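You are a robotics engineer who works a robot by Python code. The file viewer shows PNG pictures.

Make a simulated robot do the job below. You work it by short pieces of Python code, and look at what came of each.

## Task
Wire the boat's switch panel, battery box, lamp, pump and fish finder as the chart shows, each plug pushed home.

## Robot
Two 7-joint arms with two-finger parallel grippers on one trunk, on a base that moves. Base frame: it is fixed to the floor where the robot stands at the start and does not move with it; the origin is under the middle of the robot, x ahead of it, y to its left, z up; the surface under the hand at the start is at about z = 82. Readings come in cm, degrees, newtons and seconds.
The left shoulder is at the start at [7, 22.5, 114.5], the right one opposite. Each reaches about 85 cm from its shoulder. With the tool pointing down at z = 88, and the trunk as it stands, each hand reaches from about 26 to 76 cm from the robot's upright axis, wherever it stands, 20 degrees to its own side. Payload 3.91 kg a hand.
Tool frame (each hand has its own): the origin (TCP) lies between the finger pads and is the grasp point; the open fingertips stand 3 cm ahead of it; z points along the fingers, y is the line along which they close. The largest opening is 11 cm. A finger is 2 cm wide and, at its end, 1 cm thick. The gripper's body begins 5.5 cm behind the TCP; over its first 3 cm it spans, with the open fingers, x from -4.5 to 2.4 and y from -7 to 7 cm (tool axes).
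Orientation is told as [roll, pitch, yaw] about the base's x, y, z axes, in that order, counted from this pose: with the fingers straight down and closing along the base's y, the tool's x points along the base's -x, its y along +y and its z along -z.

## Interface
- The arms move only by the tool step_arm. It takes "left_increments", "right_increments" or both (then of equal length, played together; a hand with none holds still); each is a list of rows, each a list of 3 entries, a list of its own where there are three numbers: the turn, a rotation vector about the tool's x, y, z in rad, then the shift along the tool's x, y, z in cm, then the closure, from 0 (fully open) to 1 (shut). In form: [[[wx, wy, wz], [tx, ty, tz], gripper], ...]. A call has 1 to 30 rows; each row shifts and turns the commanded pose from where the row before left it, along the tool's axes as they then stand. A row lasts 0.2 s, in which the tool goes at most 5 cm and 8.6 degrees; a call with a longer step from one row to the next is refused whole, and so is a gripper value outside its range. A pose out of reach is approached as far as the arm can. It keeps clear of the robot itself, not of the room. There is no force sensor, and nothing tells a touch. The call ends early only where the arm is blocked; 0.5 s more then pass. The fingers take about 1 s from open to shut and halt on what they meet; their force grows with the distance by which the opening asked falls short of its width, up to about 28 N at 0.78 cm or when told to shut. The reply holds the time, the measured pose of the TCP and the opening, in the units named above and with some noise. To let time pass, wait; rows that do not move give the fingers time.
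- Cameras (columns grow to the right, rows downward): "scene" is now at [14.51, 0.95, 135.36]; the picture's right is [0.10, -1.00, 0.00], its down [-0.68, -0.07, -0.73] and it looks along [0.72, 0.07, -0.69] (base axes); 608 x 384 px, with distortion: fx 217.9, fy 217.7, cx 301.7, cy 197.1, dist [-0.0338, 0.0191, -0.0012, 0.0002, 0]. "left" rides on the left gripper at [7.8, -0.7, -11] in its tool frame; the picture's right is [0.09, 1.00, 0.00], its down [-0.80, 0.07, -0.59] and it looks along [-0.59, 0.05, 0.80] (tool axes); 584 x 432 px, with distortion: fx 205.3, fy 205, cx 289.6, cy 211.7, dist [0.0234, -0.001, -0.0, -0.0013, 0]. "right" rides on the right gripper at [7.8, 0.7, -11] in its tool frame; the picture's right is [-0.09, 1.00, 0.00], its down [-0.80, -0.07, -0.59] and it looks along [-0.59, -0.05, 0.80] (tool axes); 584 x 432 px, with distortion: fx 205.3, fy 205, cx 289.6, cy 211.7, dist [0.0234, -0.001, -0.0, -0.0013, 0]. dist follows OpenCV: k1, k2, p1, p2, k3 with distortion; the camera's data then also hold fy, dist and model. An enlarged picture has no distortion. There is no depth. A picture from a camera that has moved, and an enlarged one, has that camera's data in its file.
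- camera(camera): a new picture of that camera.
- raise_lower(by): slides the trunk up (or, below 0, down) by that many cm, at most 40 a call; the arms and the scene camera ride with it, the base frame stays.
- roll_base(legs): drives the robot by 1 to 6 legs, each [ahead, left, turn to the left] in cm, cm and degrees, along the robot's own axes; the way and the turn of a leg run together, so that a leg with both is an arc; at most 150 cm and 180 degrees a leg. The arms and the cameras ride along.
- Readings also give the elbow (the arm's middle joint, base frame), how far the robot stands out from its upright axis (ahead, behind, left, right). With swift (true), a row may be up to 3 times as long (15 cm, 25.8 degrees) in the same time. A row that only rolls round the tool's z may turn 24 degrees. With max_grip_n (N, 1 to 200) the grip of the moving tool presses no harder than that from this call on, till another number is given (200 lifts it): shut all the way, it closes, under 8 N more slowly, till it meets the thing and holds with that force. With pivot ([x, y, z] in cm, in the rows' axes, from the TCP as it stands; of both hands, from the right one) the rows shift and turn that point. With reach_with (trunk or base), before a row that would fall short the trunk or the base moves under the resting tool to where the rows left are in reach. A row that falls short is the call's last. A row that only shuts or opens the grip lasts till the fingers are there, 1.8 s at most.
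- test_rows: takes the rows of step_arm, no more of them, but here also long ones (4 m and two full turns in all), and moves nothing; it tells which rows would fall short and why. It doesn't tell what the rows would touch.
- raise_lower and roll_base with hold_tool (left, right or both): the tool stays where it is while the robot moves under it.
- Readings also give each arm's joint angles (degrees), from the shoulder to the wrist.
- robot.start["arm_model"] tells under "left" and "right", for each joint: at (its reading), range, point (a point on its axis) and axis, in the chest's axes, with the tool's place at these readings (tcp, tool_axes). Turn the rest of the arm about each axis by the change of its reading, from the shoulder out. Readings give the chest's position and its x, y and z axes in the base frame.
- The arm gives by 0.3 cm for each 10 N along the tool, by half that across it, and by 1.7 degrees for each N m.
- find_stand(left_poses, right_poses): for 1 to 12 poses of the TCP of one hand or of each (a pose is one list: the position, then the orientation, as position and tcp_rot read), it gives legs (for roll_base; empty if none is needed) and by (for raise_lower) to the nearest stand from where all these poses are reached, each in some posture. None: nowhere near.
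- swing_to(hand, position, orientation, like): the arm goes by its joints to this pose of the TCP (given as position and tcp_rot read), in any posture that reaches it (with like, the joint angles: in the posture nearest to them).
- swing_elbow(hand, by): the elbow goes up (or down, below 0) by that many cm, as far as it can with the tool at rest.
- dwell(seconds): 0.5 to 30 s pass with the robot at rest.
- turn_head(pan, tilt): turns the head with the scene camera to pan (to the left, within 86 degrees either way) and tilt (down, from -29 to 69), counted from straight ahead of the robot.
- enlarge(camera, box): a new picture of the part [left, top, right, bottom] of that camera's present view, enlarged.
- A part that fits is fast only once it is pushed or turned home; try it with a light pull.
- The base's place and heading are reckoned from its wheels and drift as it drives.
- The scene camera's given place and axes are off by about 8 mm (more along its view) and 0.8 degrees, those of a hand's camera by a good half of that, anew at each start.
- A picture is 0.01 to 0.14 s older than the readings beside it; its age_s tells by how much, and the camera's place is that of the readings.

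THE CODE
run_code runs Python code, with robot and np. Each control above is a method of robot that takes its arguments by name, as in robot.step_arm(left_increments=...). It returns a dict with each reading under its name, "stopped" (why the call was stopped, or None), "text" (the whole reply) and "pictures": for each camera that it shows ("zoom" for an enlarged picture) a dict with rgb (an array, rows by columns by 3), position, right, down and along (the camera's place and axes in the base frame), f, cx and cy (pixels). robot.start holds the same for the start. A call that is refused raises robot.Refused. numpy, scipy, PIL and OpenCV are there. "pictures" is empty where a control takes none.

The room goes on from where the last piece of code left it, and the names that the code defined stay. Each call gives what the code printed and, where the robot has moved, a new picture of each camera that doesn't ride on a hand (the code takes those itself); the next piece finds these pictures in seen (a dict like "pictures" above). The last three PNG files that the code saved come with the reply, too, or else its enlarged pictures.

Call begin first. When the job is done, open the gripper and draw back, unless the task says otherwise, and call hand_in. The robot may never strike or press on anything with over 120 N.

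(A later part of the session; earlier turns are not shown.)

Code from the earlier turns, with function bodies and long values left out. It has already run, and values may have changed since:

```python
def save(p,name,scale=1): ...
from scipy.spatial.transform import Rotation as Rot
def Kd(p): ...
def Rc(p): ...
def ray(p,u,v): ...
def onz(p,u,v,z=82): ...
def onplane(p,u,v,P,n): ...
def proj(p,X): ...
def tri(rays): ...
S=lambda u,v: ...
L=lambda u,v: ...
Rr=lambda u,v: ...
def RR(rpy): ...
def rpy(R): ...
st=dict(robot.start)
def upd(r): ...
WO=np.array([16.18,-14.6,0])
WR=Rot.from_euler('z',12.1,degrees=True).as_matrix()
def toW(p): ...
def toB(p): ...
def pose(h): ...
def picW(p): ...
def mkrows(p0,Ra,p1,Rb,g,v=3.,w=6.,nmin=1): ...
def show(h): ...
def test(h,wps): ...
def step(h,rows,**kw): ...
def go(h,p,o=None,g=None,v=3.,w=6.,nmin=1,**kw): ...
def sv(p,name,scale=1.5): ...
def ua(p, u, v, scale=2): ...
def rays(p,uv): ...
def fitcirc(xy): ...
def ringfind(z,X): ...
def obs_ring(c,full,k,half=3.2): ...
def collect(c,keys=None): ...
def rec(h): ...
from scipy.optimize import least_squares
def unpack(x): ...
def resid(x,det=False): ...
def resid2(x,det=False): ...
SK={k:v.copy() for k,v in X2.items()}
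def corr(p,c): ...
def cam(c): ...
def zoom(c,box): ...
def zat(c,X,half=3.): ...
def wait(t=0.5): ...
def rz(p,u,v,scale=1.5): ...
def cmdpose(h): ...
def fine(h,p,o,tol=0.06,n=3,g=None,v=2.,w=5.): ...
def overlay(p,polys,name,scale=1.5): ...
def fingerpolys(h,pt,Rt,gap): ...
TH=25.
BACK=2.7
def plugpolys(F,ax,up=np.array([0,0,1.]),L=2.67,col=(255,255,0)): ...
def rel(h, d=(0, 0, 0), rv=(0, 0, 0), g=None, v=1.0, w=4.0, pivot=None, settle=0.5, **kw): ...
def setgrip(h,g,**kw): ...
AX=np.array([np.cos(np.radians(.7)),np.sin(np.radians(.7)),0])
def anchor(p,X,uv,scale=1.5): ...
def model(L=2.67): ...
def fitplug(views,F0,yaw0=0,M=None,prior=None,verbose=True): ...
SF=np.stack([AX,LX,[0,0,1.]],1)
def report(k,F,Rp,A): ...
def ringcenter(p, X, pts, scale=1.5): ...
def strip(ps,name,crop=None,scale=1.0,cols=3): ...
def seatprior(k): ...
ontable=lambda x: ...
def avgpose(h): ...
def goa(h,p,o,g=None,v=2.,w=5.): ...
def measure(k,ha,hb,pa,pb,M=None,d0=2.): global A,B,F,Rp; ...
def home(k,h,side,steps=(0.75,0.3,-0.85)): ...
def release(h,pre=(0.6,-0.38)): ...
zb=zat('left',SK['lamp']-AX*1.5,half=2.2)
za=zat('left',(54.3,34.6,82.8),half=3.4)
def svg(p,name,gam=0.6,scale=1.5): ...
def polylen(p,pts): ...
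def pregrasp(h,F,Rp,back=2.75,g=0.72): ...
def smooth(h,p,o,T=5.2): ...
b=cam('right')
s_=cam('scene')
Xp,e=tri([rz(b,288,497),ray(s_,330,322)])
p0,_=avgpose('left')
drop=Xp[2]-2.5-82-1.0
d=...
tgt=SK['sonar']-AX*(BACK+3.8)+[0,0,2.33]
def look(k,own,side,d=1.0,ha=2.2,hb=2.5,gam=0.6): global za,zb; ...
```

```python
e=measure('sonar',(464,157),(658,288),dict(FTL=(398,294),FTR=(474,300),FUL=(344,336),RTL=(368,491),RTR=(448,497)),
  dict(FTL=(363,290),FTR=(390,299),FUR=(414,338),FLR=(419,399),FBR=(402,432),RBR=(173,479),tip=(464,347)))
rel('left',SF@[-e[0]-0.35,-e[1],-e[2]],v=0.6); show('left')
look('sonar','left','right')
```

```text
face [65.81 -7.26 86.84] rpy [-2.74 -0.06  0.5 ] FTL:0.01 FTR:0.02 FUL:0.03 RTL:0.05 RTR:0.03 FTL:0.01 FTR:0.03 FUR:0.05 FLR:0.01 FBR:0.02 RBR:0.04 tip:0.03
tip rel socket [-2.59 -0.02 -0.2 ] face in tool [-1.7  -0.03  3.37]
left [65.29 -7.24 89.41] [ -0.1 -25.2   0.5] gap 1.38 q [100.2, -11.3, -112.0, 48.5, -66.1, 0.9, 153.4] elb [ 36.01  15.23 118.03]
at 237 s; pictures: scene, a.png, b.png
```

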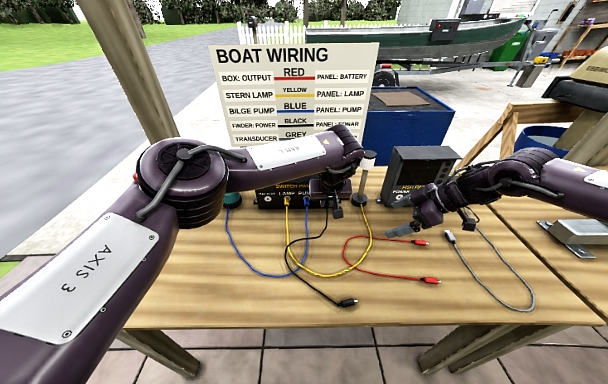

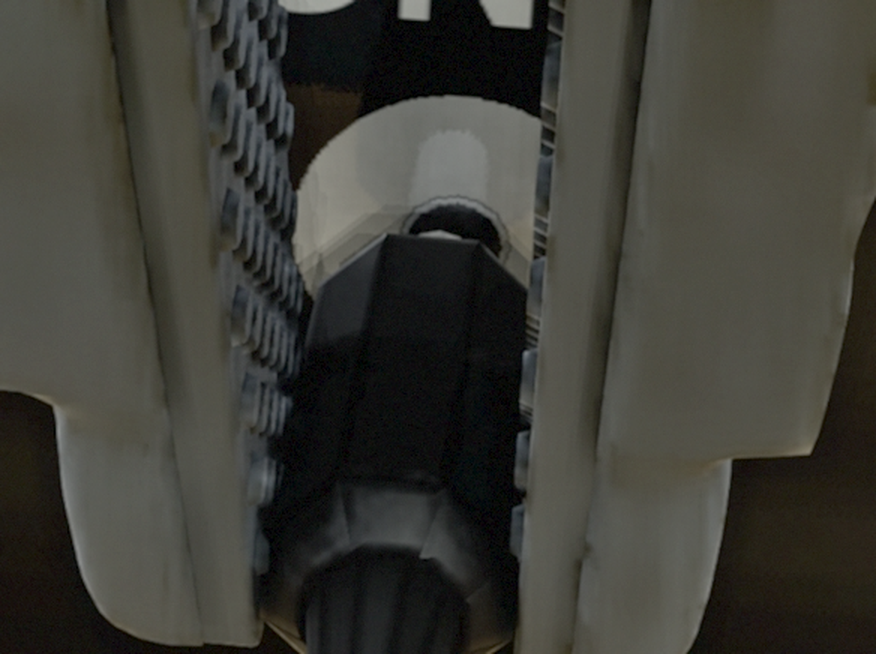

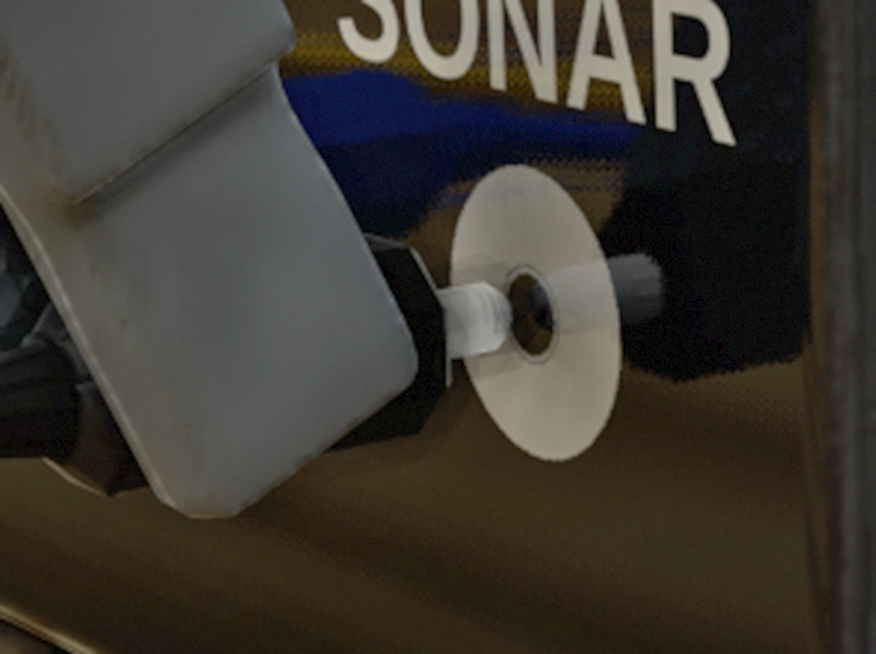

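```python
e=measure('sonar',(456,242),(531,313),dict(FTL=(387,234),FTR=(479,241),FUL=(320,285),RTL=(343,480),RTR=(443,488)),
  dict(FTR=(412,247),FUR=(443,303),FLR=(448,388),FBR=(419,433),RBR=(110,496),tip=(503,315)))
def enter(k,h,side,e,dep=0.5):
    rel(h,SF@[0.03,-e[1],-e[2]],v=0.3)
    z0=zat(side,SK[k]-AX*1,half=2.5); z1=zat(h,SK[k]-AX*1,half=2.2)
    rel(h,SF@[-e[0]+dep-0.03,0,0],v=0.2); show(h)
    z2=zat(side,SK[k]-AX*1,half=2.5); z3=zat(h,SK[k]-AX*1,half=2.2)
    strip([z0,z1,z2,z3],'a.png',cols=2,scale=0.8)
enter('sonar','left','right',e)
```

```text
face [68.17 -7.14 87.07] rpy [-1.68 -0.1  -0.06] FTL:0.00 FTR:0.02 FUL:0.01 RTL:0.04 RTR:0.02 FTR:0.04 FUR:0.04 FLR:0.01 FBR:0.02 RBR:0.03 tip:0.02
tip rel socket [-0.22  0.07  0.03] face in tool [-1.74 -0.01  3.45]
left [65.73 -7.34 89.43] [ -0.1 -25.1   0.5] gap 1.38 q [99.8, -12.3, -112.5, 45.9, -65.9, 1.9, 152.1] elb [ 36.07  14.49 117.82]
at 240 s; pictures: scene, a.png
```

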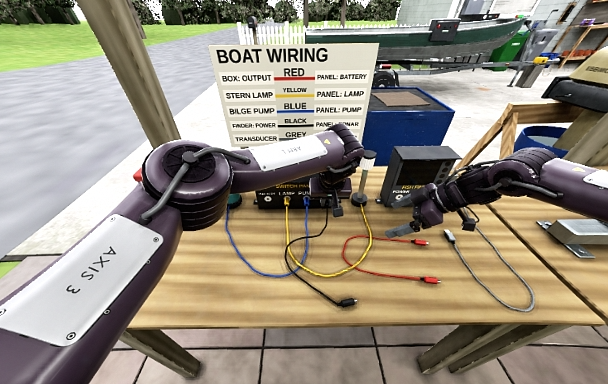

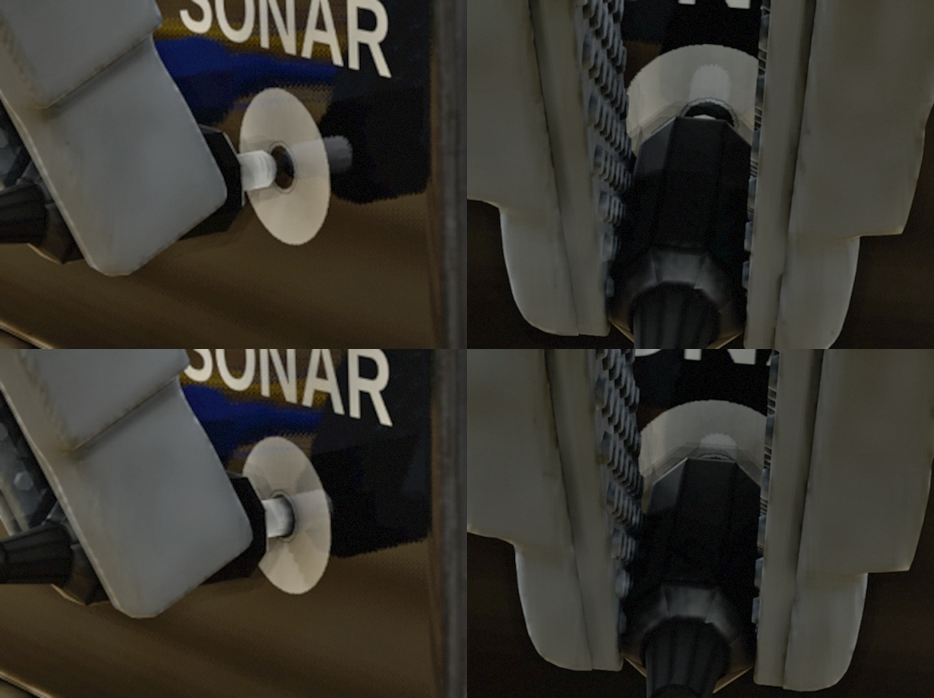

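```python
home('sonar','left','right',steps=(0.8,0.35,-0.9))
```

```text
0.8 [66.26 -7.3  89.53] [  0.3 -24.6   0.5]
0.35 [66.37 -7.24 89.6 ] [  0.4 -24.2   0.5]
-0.9 [66.36 -7.2  89.41] [  0.  -25.2   0.5]
at 245 s; pictures: scene, a.png
```

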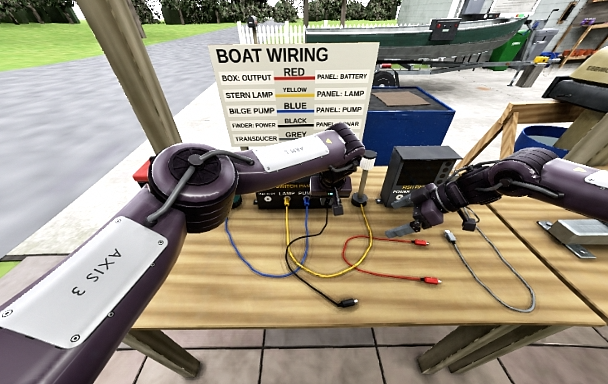

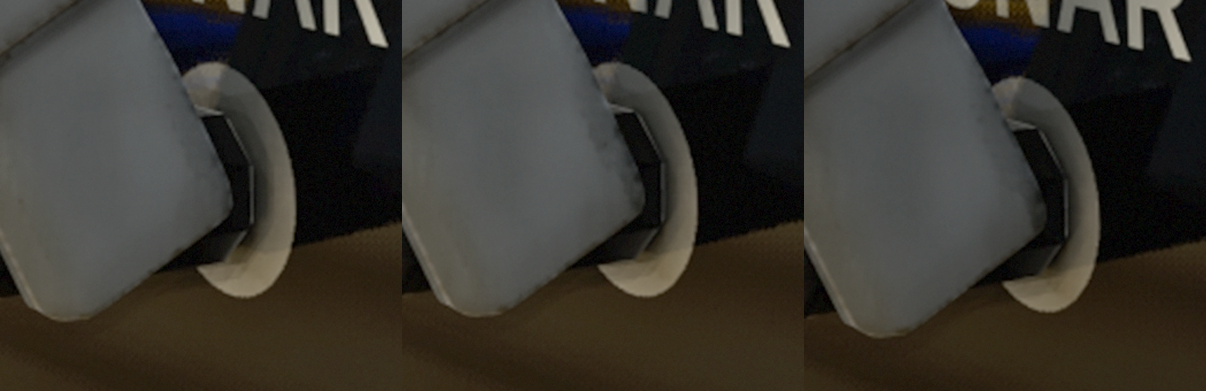

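```python
release('left',pre=(0.7,-0.5))
go('left',(56,-2,100),(0,-25,-15),v=2); go('left',(48,15,102),(0,-25,-40)); wait()
zb=zat('right',(SK['pump']+SK['sonar'])/2-AX*1.5,half=3.3); svg(zb,'b.png')
print(test('left',[((45,-15,100),(0,-TH,-90)),((42.5,-30,88),(0,-TH,-95)),((38,-48,89),(0,-TH,-100))]))
```

```text
left gap 3.07
left hand would fall short: row 5, 6, 7 (row 5: the arm would meet the robot's body; short by 2.7 cm and 1.0 degrees; no clear posture reaches the last pose from here; it does with the base 0.0 cm ahead and -20.0 to the left; with reach_with the robot looks for a place from which the rows are in reach)
at 255 s; pictures: scene, b.png
```

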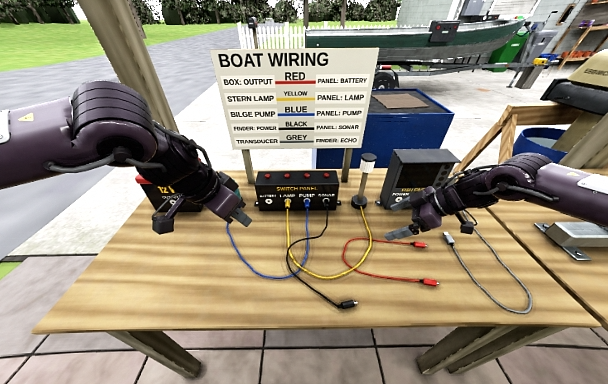

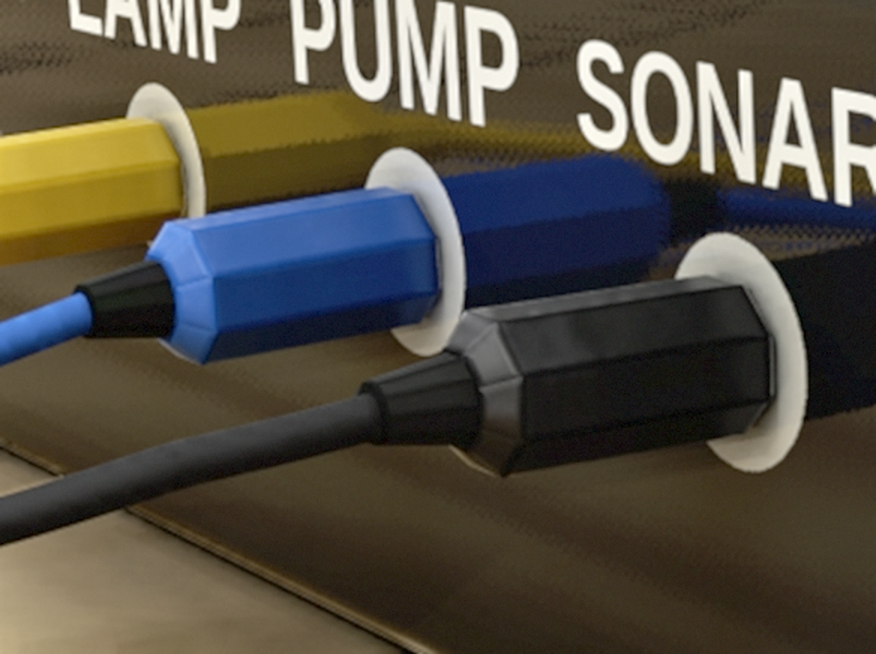

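```python
go('right',(50,-26,102),(0,-30,40)); go('right',(44,-28,106),(0,-20,20))
upd(robot.turn_head(pan=-70,tilt=60)); sv(cam('scene'),'a.png',1)
upd(robot.turn_head(pan=70,tilt=60)); sv(cam('scene'),'b.png',1)
r=upd(robot.turn_head(pan=0,tilt=40)); print(r['text'])
```

```text
off by [ 0.22 -0.42 -0.12] 0.0
clock: 256.3
left_position: [60.25, 10.34, 101.92]
left_tcp_rot: [0.0, -24.8, -27.9]
left_finger_gap: 3.07
left_joint angles: [118.4, 55.1, -100.4, 119.1, -70.6, 9.5, 118.0]
left_elbow: [29.73, 35.8, 
clock: 263.7
left_position: [60.25, 10.33, 101.92]
left_tcp_rot: [0.0, -24.7, -27.9]
left_finger_gap: 3.07
left_joint angles: [118.7, 55.0, -100.2, 119.0, -70.9, 10.0, 118.1]
left_elbow: [29.93, 35.36, 123.22]
right_position: [64.79, -32.61, 106.13]
right_tcp_rot: [0.0, -20.1, 32.2]
right_finger_gap: 10.98
right_joint angles: [145.9, 70.6, -117.6, 123.1, -84.5, 18.1, 122.2]
right_elbow: [40.75, -60.14, 123.3]
trunk travel left (down, up): [-64.0, 30.0]
robot x, y, heading: [16.18, -14.6, 12.1]
stands out: [51.7, 26.5, 52.8, 57.6]
chest position: [16.61, -14.18, 114.35]
chest axes: [[0.978, 0.2087, -0.0034], [-0.2087, 0.978, 0.0004], [0.0034, 0.0003, 1.0]]
head pan, tilt: [0.1, 40.1]
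at 264 s; pictures: scene, a.png, b.png
```

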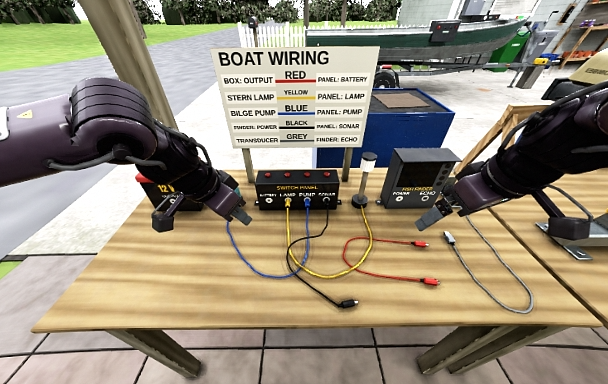

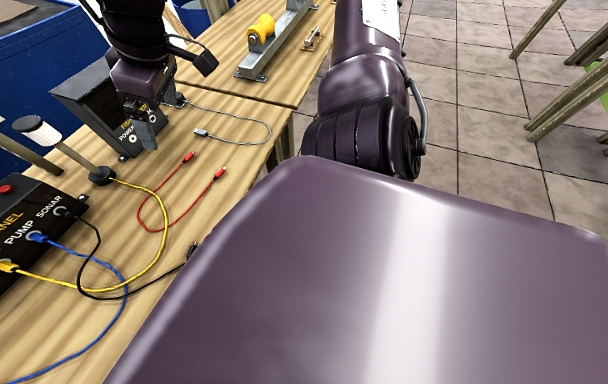

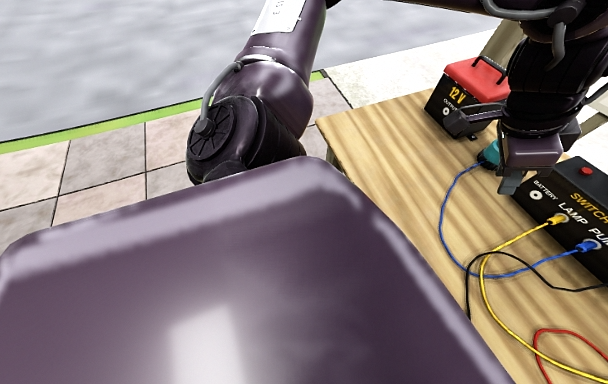

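```python
r=upd(robot.roll_base(legs=[[0,-32,0]])); print(r['stopped'],st['robot x, y, heading'],toW([*st['robot x, y, heading'][:2],0]))
def register(views,apply=True):
    # views: list of (camera, keys); solves shift (x,y) and yaw of the work frame
    global WO,WR
    ob=[]
    for c,ks in views:
        full=cam(c)
        for k in ks:
            o=obs_ring(c,full,k)
            if o: ob.append(o)
    piv=np.mean([SK[o['k']] for o in ob],0); piv[2]=0
    def f(x):
        Rz=Rot.from_euler('z',x[2],degrees=True).as_matrix(); out=[]
        for o in ob:
            d=(Rz@(SK[o['k']]-piv)+piv+[x[0],x[1],0]-o['o'])@o['R']
            out+=[*((d[:2]/d[2]-o['xy'])*d[2]/0.1),(1.148/d[2]-o['rad'])*d[2]/0.015]
        return np.r_[out,x[2]/0.5]
    s=least_squares(f,[0,0,0.]); print([(o['cam'],o['k']) for o in ob],s.x,f(s.x))
    if apply:
        Rz=Rot.from_euler('z',s.x[2],degrees=True).as_matrix(); t=piv-Rz@piv+[s.x[0],s.x[1],0]
        WO=WO+WR@t; WR=WR@Rz
go('left',(50,-22,98),(0,-25,-30)); go('right',(50,-56,102),(0,-25,35)); wait()
register([('left',['bat','power','echo']),('right',['bat','power','echo'])])
sv(cam('left'),'a.png')
```

```text
None [22.89, -46.07, 11.9] [ -0.04 -32.18   0.  ]
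[('left', 'power'), ('right', 'power'), ('right', 'echo')] [-0.23  0.36 -0.11] [ 0.04 -2.42  0.33 -0.68  0.71 -0.6  -0.27  0.18 -0.37 -0.22]
at 269 s; pictures: scene, a.png
```

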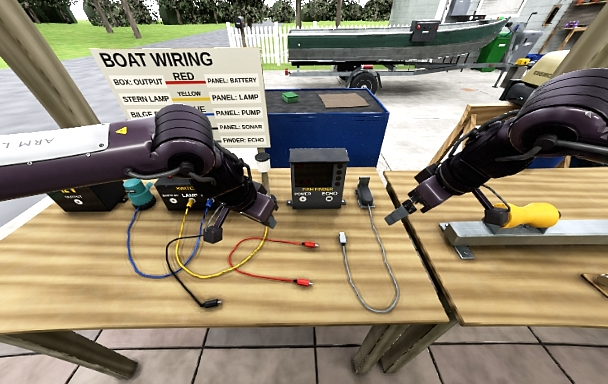

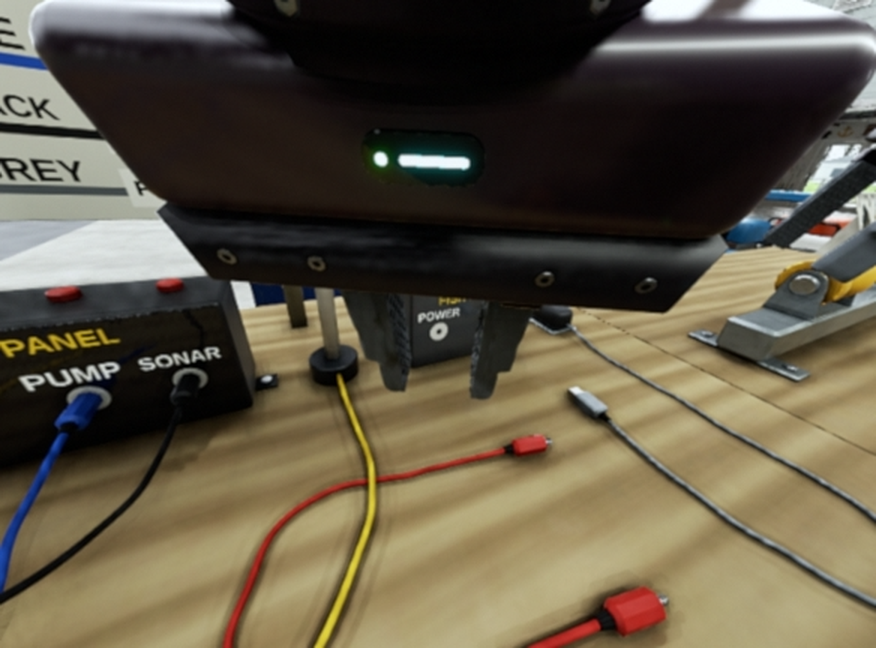

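```python
go('right',(44,-72,108),(0,-20,15))
print(test('left',[((42.5,-29,92),(0,-TH,-95)),((42.5,-30,85),(0,-TH,-95)),((39,-52,89),(0,-TH,-100)),((42,-45,110),(0,-TH,-80))]))
go('left',(42.5,-29,92),(0,-TH,-95)); wait(); show('left')
sv(cam('left'),'a.png')
za=zat('left',(42.2,-33,82.8),half=3.4); sv(za,'b.png')
```

```text
off by [ 1.17  2.63 -0.76] 3.2
clock: 270.6
left_position: [69.73, -25.8, 98.33]
left_tcp_rot: [-0.4, -25.0, -17.9]
left_finger_gap: 3.07
left_joint angles: [112.8, 43.4, -100.9, 115.4, -68.6, 0.1, 133.5]
left_elbow: [41.86, 0.83, 
every row is in reach
left [ 42.35 -28.77  91.73] [ -0.1  -24.5  -94.89] gap 3.07 q [106.6, 40.1, -106.3, 115.2, -55.6, 16.8, 74.5] elb [ 30.43   8.45 120.71]
at 274 s; pictures: scene, a.png, b.png
```

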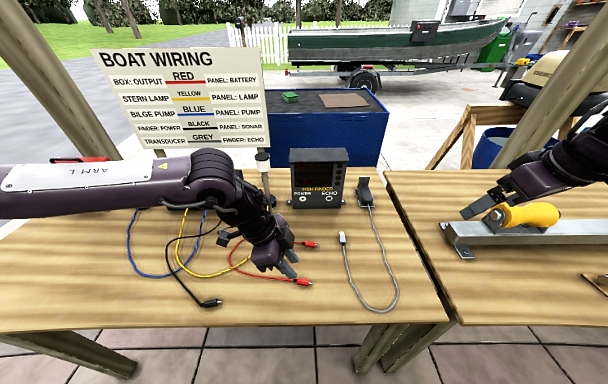

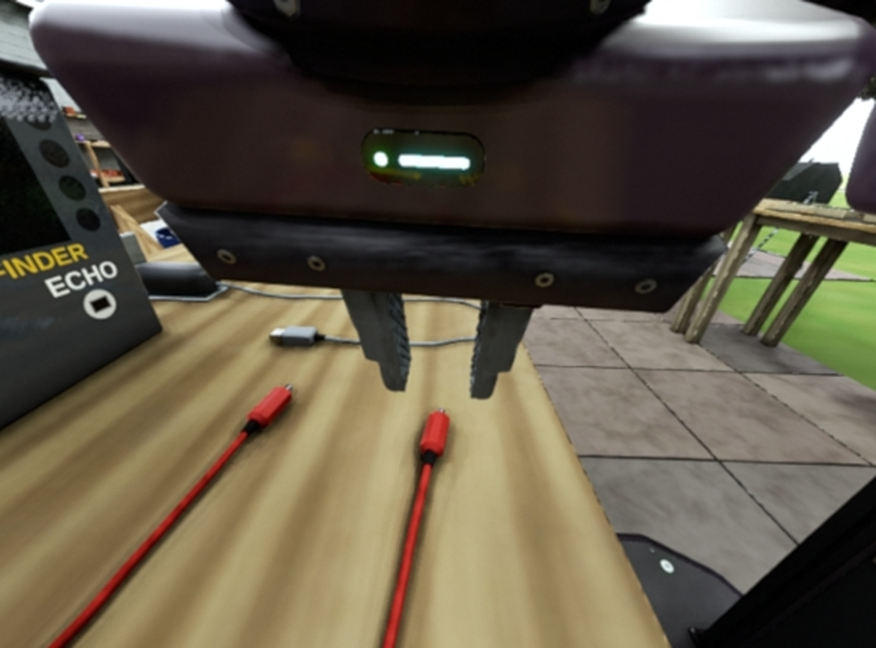

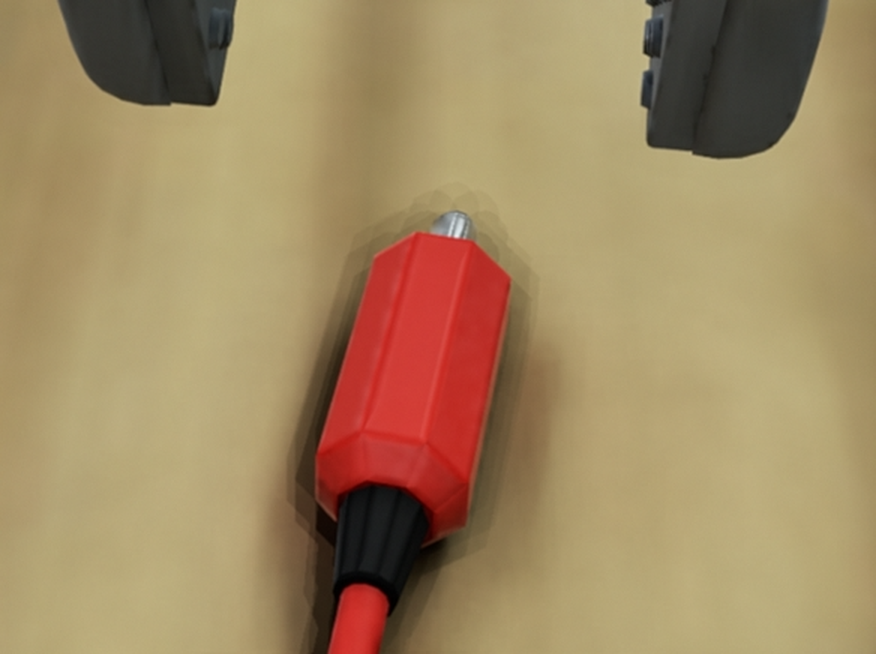

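```python
show('right')
F,Rp=fitplug([(za,dict(FTL=(417,232),FTR=(473,240),FUL=(374,257),FUR=(511,279),RTL=(361,432),RTR=(426,443),RUL=(316,458),RUR=(468,483)))],np.array([42,-34,82.8]),-98,prior=ontable)
pregrasp('left',F,Rp)
```

```text
right [ 45.18 -69.54 107.29] [  0.1  -20.8   18.01] gap 10.98 q [170.6, 73.4, -145.8, 112.6, -84.2, 20.1, 105.9] elb [ 10.47 -83.11 123.59]
face [ 42.16 -33.56  82.78] rpy [ -0.3  -0.1 -99.9] FTL:0.02 FTR:0.02 FUL:0.00 FUR:0.01 RTL:0.00 RTR:0.00 RUL:0.02 RUR:0.02
left at [ 42.9 -30.8  87.3] [  0.21 -25.36 -99.95] err [0.27 0.05 0.1 ] gap 3.07 q [101.6, 34.7, -109.7, 109.8, -50.9, 14.7, 68.1]
at [-0.21  0.08 -0.03]
at 277 s; pictures: scene, a.png
```

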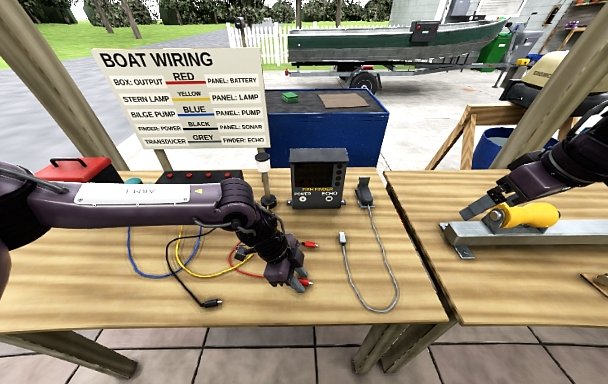

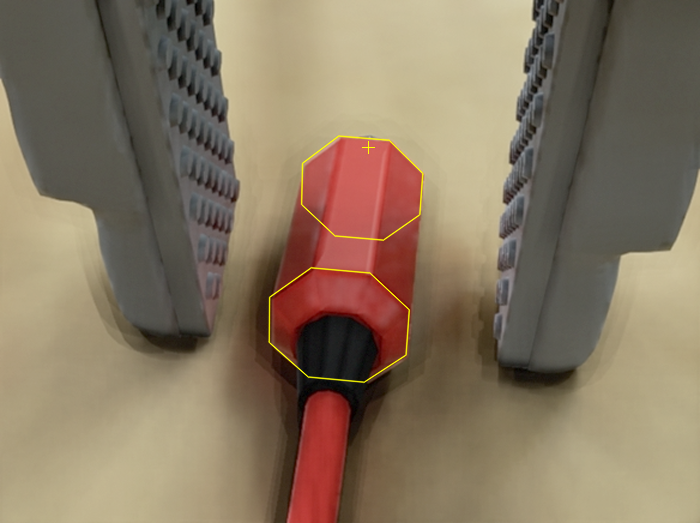

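```python
rel('left',0.15*Rp[:,1]); setgrip('left',1.0)
rel('left',(0,-1,3),v=1,settle=0)
rel('left',(-1,-18,0),v=0.8); wait(1); show('left')
sv(zoom('scene',[150,200,410,330]),'a.png',1.4)
```

```text
left gap 1.38
left [ 41.54 -49.88  87.93] [  0.3  -25.1  -99.89] gap 1.38 q [97.6, 1.5, -103.7, 88.5, -51.4, 12.2, 81.5] elb [ 37.32 -10.89 117.94]
at 288 s; pictures: scene, a.png
```

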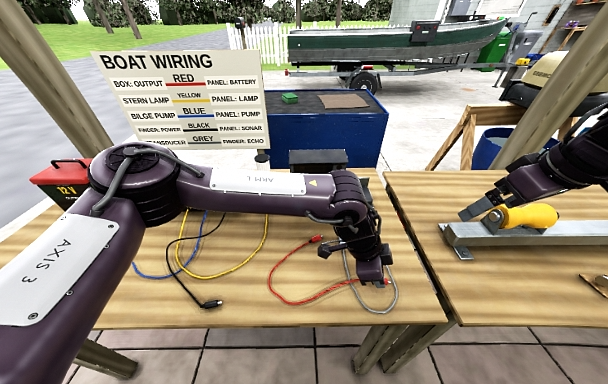

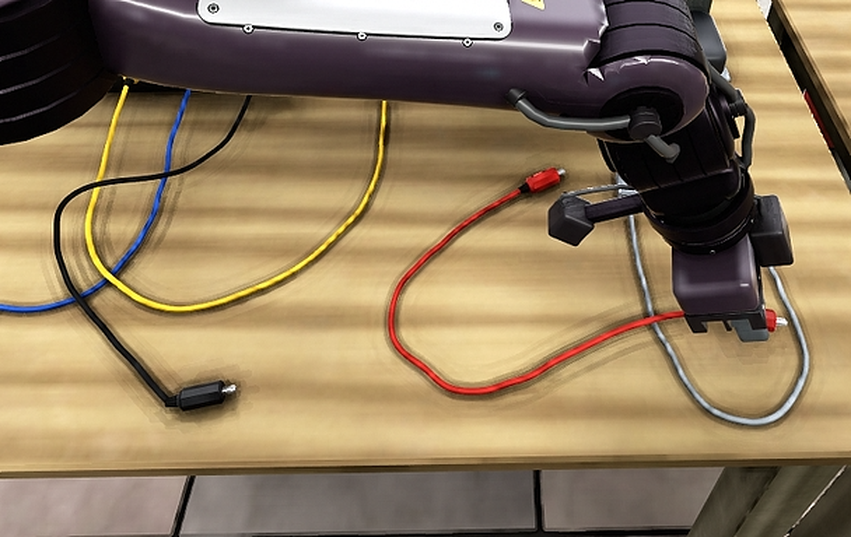

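```python
go('left',(46,-42,100),(0,-TH,-80),v=1.5)
go('left',(51,-35,110),(0,-TH,-60),v=1.2)
go('right',(44,-62,108),(0,-20,20))
for i in range(4):
    r=upd(robot.raise_lower(by=7)); 
wait(15); show('left'); show('right')
```

```text
left [ 50.78 -35.19 137.88] [ -0.1  -24.8  -60.19] gap 1.38 q [120.4, 23.2, -93.6, 94.3, -70.2, 22.1, 109.7] elb [ 31.76   0.16 157.17]
right [ 44.26 -62.08 135.88] [  0.   -19.9   20.31] gap 10.98 q [155.6, 69.3, -127.4, 120.8, -83.4, 21.1, 119.1] elb [ 13.31 -82.15 153.43]
at 316 s; pictures: scene
```

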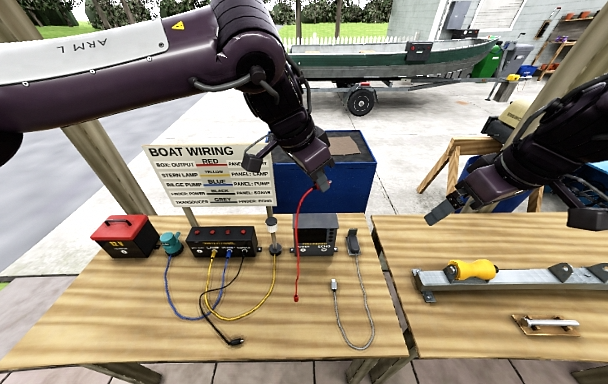

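```python
r=upd(robot.roll_base(legs=[[0,49,0]])); print(r['stopped'],st['robot x, y, heading'],toW([*st['robot x, y, heading'][:2],0]))
smooth('left',(45,25,138),(0,-TH,-35),T=4)
go('right',(42,-8,126),(0,-30,55)); wait(25); show('left')
b=cam('right'); sv(b,'b.png'); s_=cam('scene')
```

```text
None [11.96, 2.27, 12.2] [-0.46 16.88  0.  ]
left [ 44.9   24.86 138.06] [ -0.1  -24.9  -35.19] gap 1.38 q [133.8, 42.3, -100.7, 119.6, -71.3, 19.9, 138.2] elb [ 24.07  58.01 158.64]
at 351 s; pictures: scene, b.png
```

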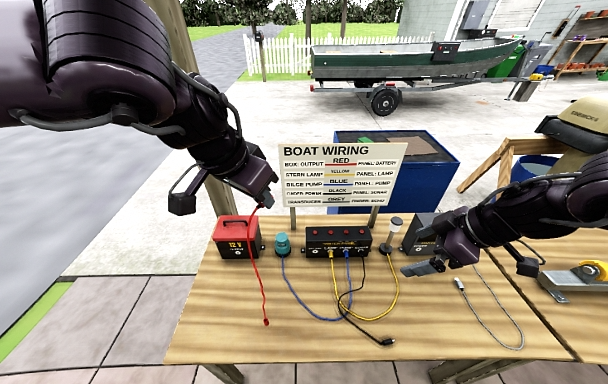

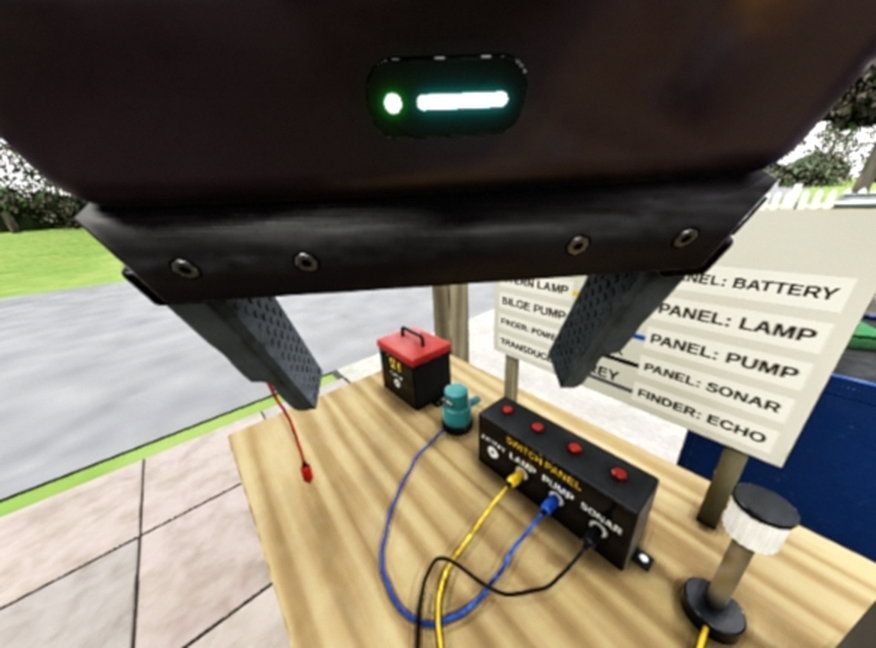

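```python
Xp,e=tri([rz(b,307,472),ray(s_,266,322)]); print(Xp,e)
p0,_=avgpose('left')
d=np.array([40,24,0])-Xp; d[2]=0
smooth('left',p0+d,(0,-TH,-35),T=4); wait(4)
drop=Xp[2]-2.5-82-1.0
rel('left',(0,0,-max(drop,0)),v=0.5)
rel('left',(0,8,-6),v=0.5); wait(1)
sv(zoom('scene',[180,250,340,360]),'a.png',1)
for d in [(2,7,0),(3,6,0),(4,3,0),(3,0,0)]:
    rel('left',d,rv=(0,0,5),v=1,settle=0)
    r=upd(robot.raise_lower(by=-7))
wait(1); show('left'); show('right')
```

```text
[40.79 28.11 90.  ] [0.35, 0.35]
left [56.12 44.63 99.04] [  0.1  -25.3  -14.79] gap 1.38 q [123.1, 58.9, -117.0, 103.5, -65.5, 4.2, 120.2] elb [ 21.44  63.98 123.32]
right [41.8  -7.96 97.94] [ -0.2  -29.9   55.01] gap 10.98 q [135.0, 85.6, -122.7, 129.5, -67.1, 14.8, 84.2] elb [ 10.29 -35.63 116.86]
at 382 s; pictures: scene, a.png
```

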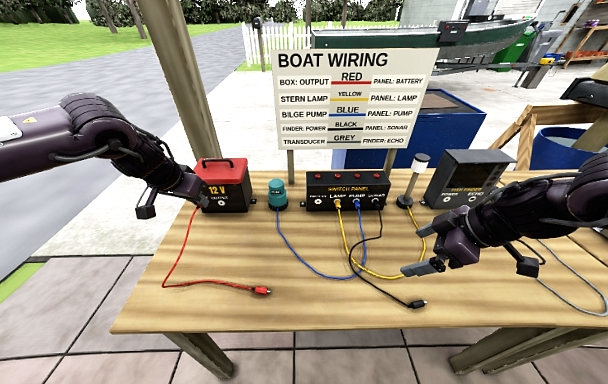

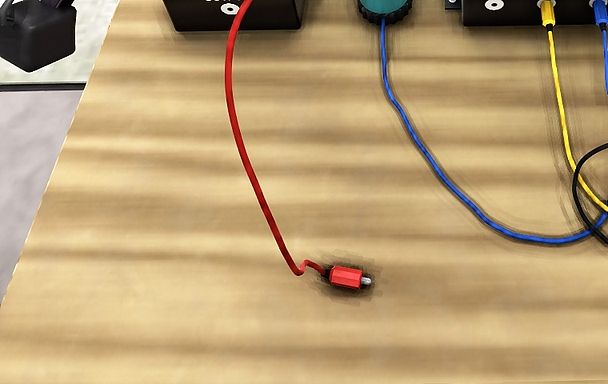

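```python
go('right',(48,10,100),(0,-30,30)); go('right',(50,20,98),(0,-30,15)); wait()
register([('left',['box','bat']),('right',['box','bat','power','echo'])])
go('right',(55.5,25,92),(0,-40,64)); wait(); show('right')
register([('right',['box','bat'])],apply=False)
sv(cam('right'),'a.png')
```

```text
off by [-0.26  0.31 -0.14] 0.2
clock: 386.3
left_position: [61.66, 41.41, 99.0]
left_tcp_rot: [-0.1, -25.3, -2.6]
left_finger_gap: 1.38
left_joint angles: [123.3, 58.9, -116.8, 103.7, -65.7, 4.2, 120.4]
left_elbow: [24.0, 52.95, 12
[('left', 'bat')] [-0.02  0.15  0.  ] [-0.02  0.34  0.99  0.  ]
right [55.37 24.71 92.17] [  0.1  -39.9   64.31] gap 10.98 q [109.2, 19.4, -119.8, 94.6, -25.9, 6.2, 107.7] elb [ 34.54 -14.29 123.33]
[('right', 'box')] [-0.92 -0.3   0.  ] [-0.04 -0.62 -0.69  0.  ]
at 390 s; pictures: scene, a.png
```

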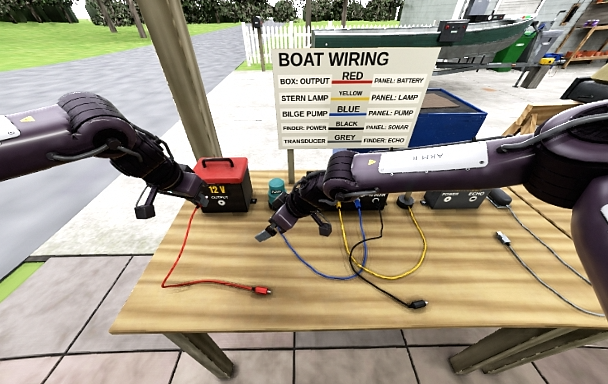

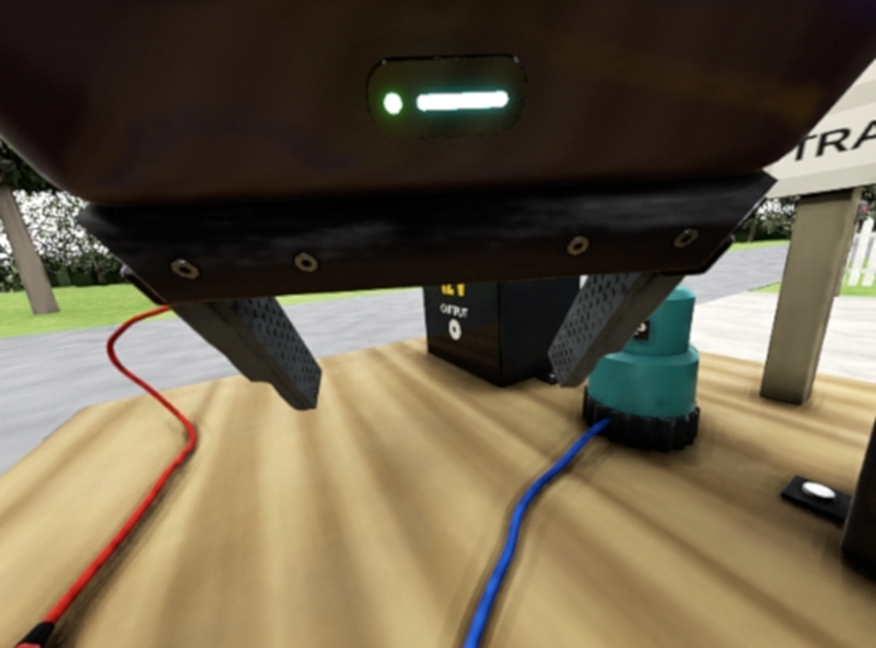

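```python
ROB=[]
def coll(c,ks):
    full=cam(c)
    for k in ks:
        o=obs_ring(c,full,k)
        if o: ROB.append(o); print(c,k,o['X'],round(o['r'],3))
def reg2(apply=True):
    global WO,WR
    ob=ROB; piv=np.mean([SK[o['k']] for o in ob],0); piv[2]=0
    def f(x):
        Rz=Rot.from_euler('z',x[2],degrees=True).as_matrix(); out=[]
        for o in ob:
            d=(Rz@(SK[o['k']]-piv)+piv+[x[0],x[1],x[3]]-o['o'])@o['R']
            out+=[*((d[:2]/d[2]-o['xy'])*d[2]/0.1),(1.148/d[2]-o['rad'])*d[2]/0.015]
        return np.r_[out,x[2]/1.0,x[3]/0.1]
    s=least_squares(f,[0,0,0.,0]); print(s.x,f(s.x))
    if apply:
        Rz=Rot.from_euler('z',s.x[2],degrees=True).as_matrix(); t=piv-Rz@piv+[s.x[0],s.x[1],s.x[3]]
        WO=WO+WR@t; WR=WR@Rz; ROB.clear()
coll('right',['box'])
go('left',(56,44,93),(0,-TH,-20)); wait(); coll('left',['box','bat'])
go('right',(54,14,93),(0,-35,15)); wait(); coll('right',['box','bat'])
go('right',(55,10,93),(0,-35,0)); wait(); coll('right',['box','bat','power','echo'])
go('left',(56,38,93),(0,-TH,-15)); wait(); coll('left',['box','bat'])
reg2()
```

```text
right box [68.7  45.6  86.79] 1.218
right box [68.7  45.28 86.74] 1.198
right bat [69.16 12.11 86.84] 1.16
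right bat [69.16 12.18 86.75] 1.163
left box [68.7  44.63 86.78] 1.178
[-0.58  0.11  0.35 -0.06] [-0.18 -0.08 -1.79  0.63  0.76 -1.26  0.05 -0.15  0.52 -0.34  0.66  0.46 -0.44 -0.54  0.02  0.35 -0.63]
at 397 s; pictures: scene, 690_zoom.png, 694_zoom.png, 695_zoom.png
```

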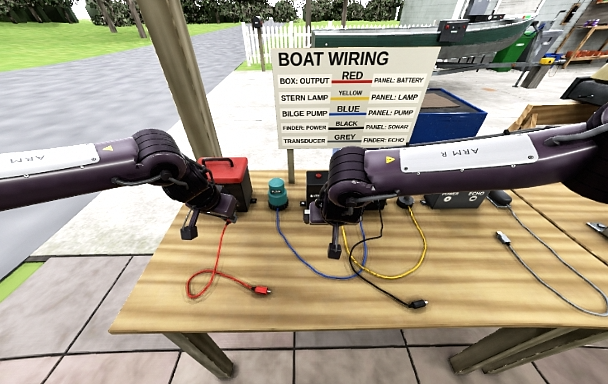

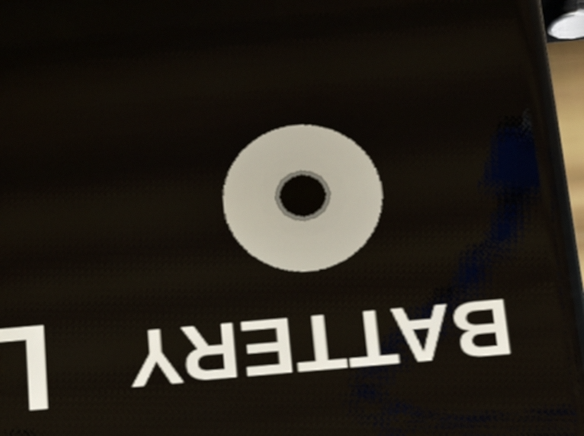

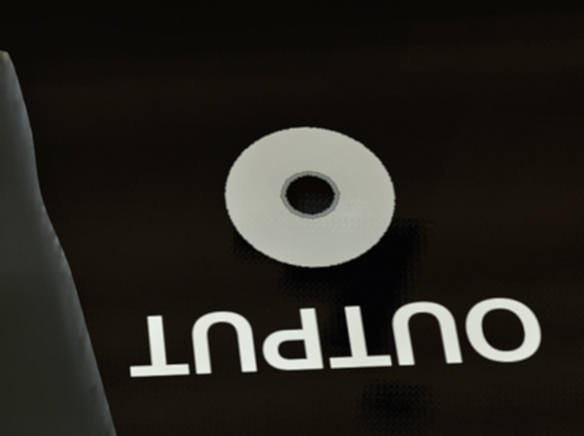

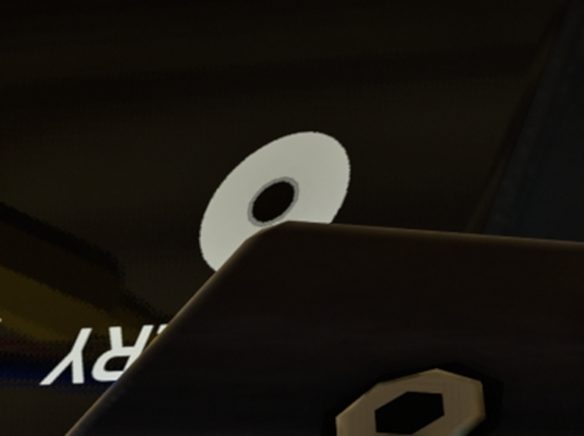

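```python
tgt=SK['box']-AX*(BACK+3.8)+[0,0,2.33]
go('left',tgt+[-3,0,2],(0,-TH,.7),v=1.2)
goa('left',tgt,(0,-TH,.7),v=1.2)
go('right',(53,16,95),(0,-35,45)); go('right',(55.5,25,92),(0,-40,64)); wait()
look('box','left','right',d=3,ha=2.8,hb=3.5,gam=0.8)
sv(cam('right'),'c.png',1.2)
```

```text
left at [62.37 44.37 89.58] [  0.06 -24.67   0.7 ] err [0.18 0.08 0.09] gap 1.38 q [108.9, 47.6, -119.0, 90.9, -56.9, -4.9, 133.8]
at 405 s; pictures: scene, a.png, b.png, c.png
```

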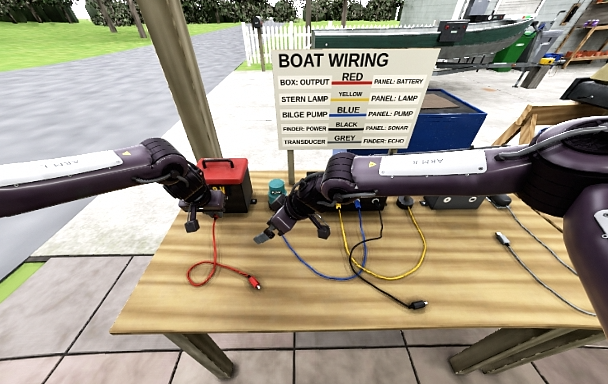

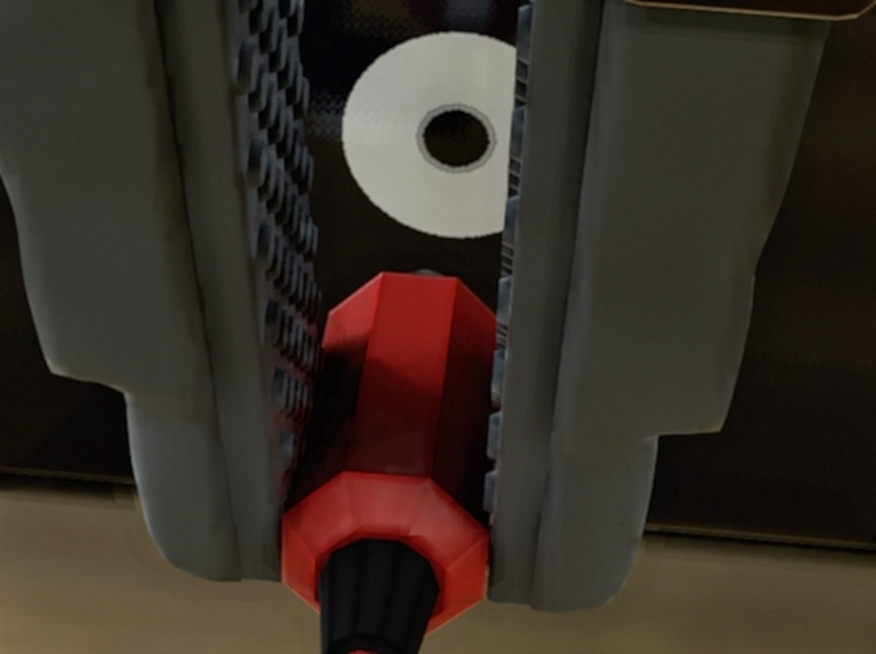

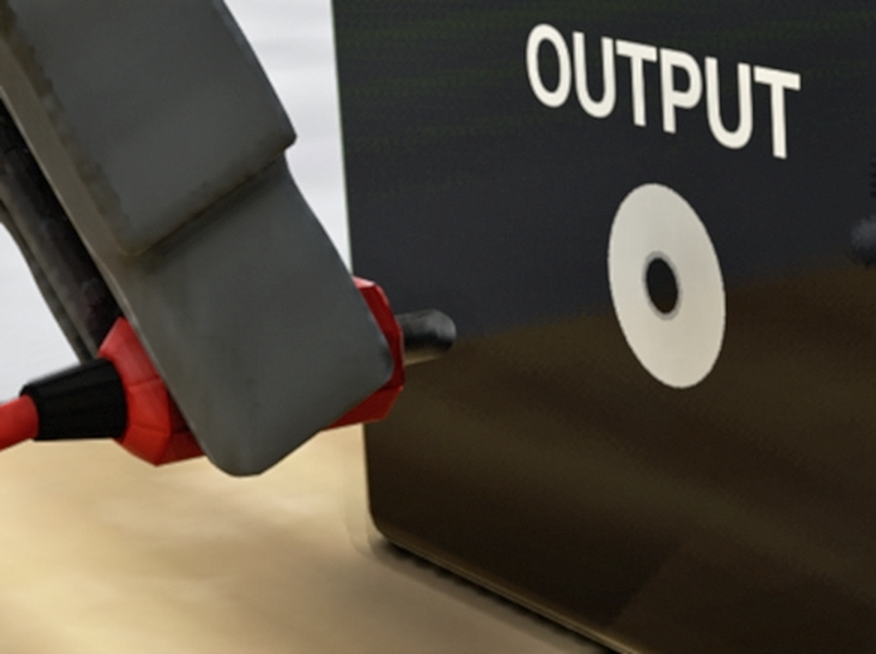

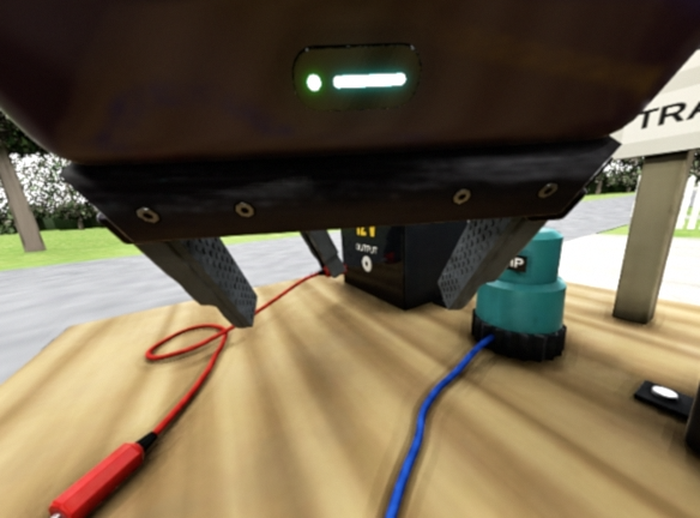

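```python
e=measure('box',(456,138),(662,286),dict(FTL=(382,272),FTR=(457,278),FUL=(329,313),RTL=(345,471),RTR=(429,477),RUL=(283,517),RUR=(487,531)),
  dict(FTR=(378,285),FUR=(401,327),FLR=(403,385),FBR=(386,419),RBR=(158,465),RLR=(171,432),tip=(449,332)))
go('right',(57,22,100),(0,-55,75)); wait()
zc=zat('right',(65,44,95),half=12); svg(zc,'a.png',0.7)
```

```text
face [64.94 44.37 87.14] rpy [-1.61  0.71  0.32] FTL:0.00 FTR:0.01 FUL:0.01 RTL:0.03 RTR:0.01 RUL:0.02 RUR:0.03 FTR:0.03 FUR:0.03 FLR:0.02 FBR:0.01 RBR:0.01 RLR:0.02 tip:0.01
tip rel socket [-2.75  0.05 -0.03] face in tool [-1.4  -0.01  3.15]
at 406 s; pictures: scene, a.png
```

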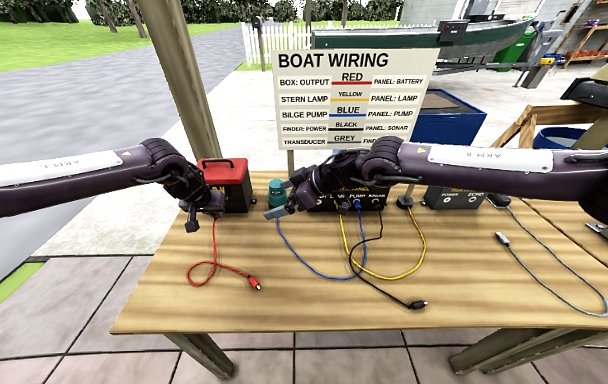

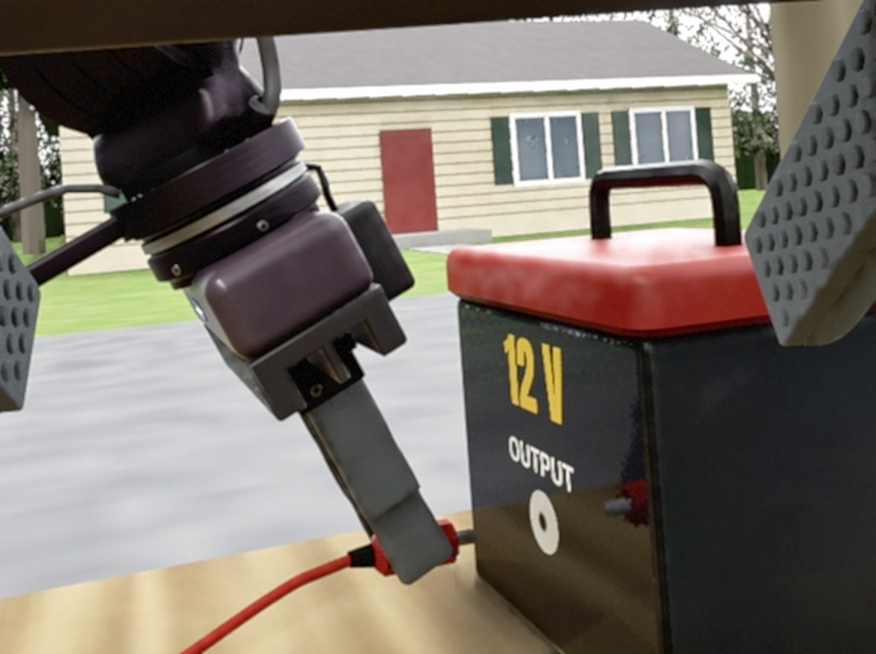

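```python
for y in (44.4,42.4,40.4):
    Q=onplane(zc,*ua(zc,414,283,1.5),[0,y,0],[0,1,0]); pt,Rt=avgpose('left'); print('block',Q,Rt.T@(Q-pt))
Q=onplane(zc,*ua(zc,406,340,1.5),[0,44.4-7,0],[0,1,0]); print('rail',Q,Rt.T@(Q-pt))
c1=onplane(zc,*ua(zc,459,300,1.5),SK['box'],AX); c2=onplane(zc,*ua(zc,645,343,1.5),SK['box'],AX); print('box corners',c1,c2)
print('lid',onplane(zc,*ua(zc,447,275,1.5),c1+[0,.3,0],[0,1,0]),onplane(zc,*ua(zc,449,250,1.5),c1+[0,.3,0],[0,1,0]))
go('right',(55.5,25,92),(0,-40,64))
```

```text
block [64.32 44.4  96.66] [-4.77  0.03 -5.65]
block [63.68 42.4  96.87] [-4.26 -1.96 -6.12]
block [63.04 40.4  97.08] [-3.74 -3.95 -6.59]
rail [61.71 37.4  95.76] [-1.95 -6.94 -5.97]
box corners [68.61 51.3  94.96] [68.8  36.03 95.02]
lid [68.23 51.6  96.11] [68.41 51.6  97.23]
at 408 s; pictures: scene
```

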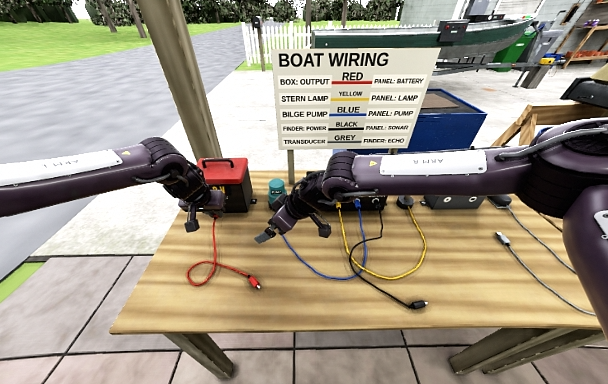

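```python
rel('left',SF@[-e[0]-0.35,-e[1],-e[2]],v=0.6); show('left')
look('box','left','right',gam=0.75)
```

```text
left [64.62 44.39 89.53] [  0.1  -24.7    0.66] gap 1.38 q [107.2, 44.3, -118.4, 84.7, -56.1, -3.0, 131.9] elb [ 29.37  59.1  121.04]
at 409 s; pictures: scene, a.png, b.png
```

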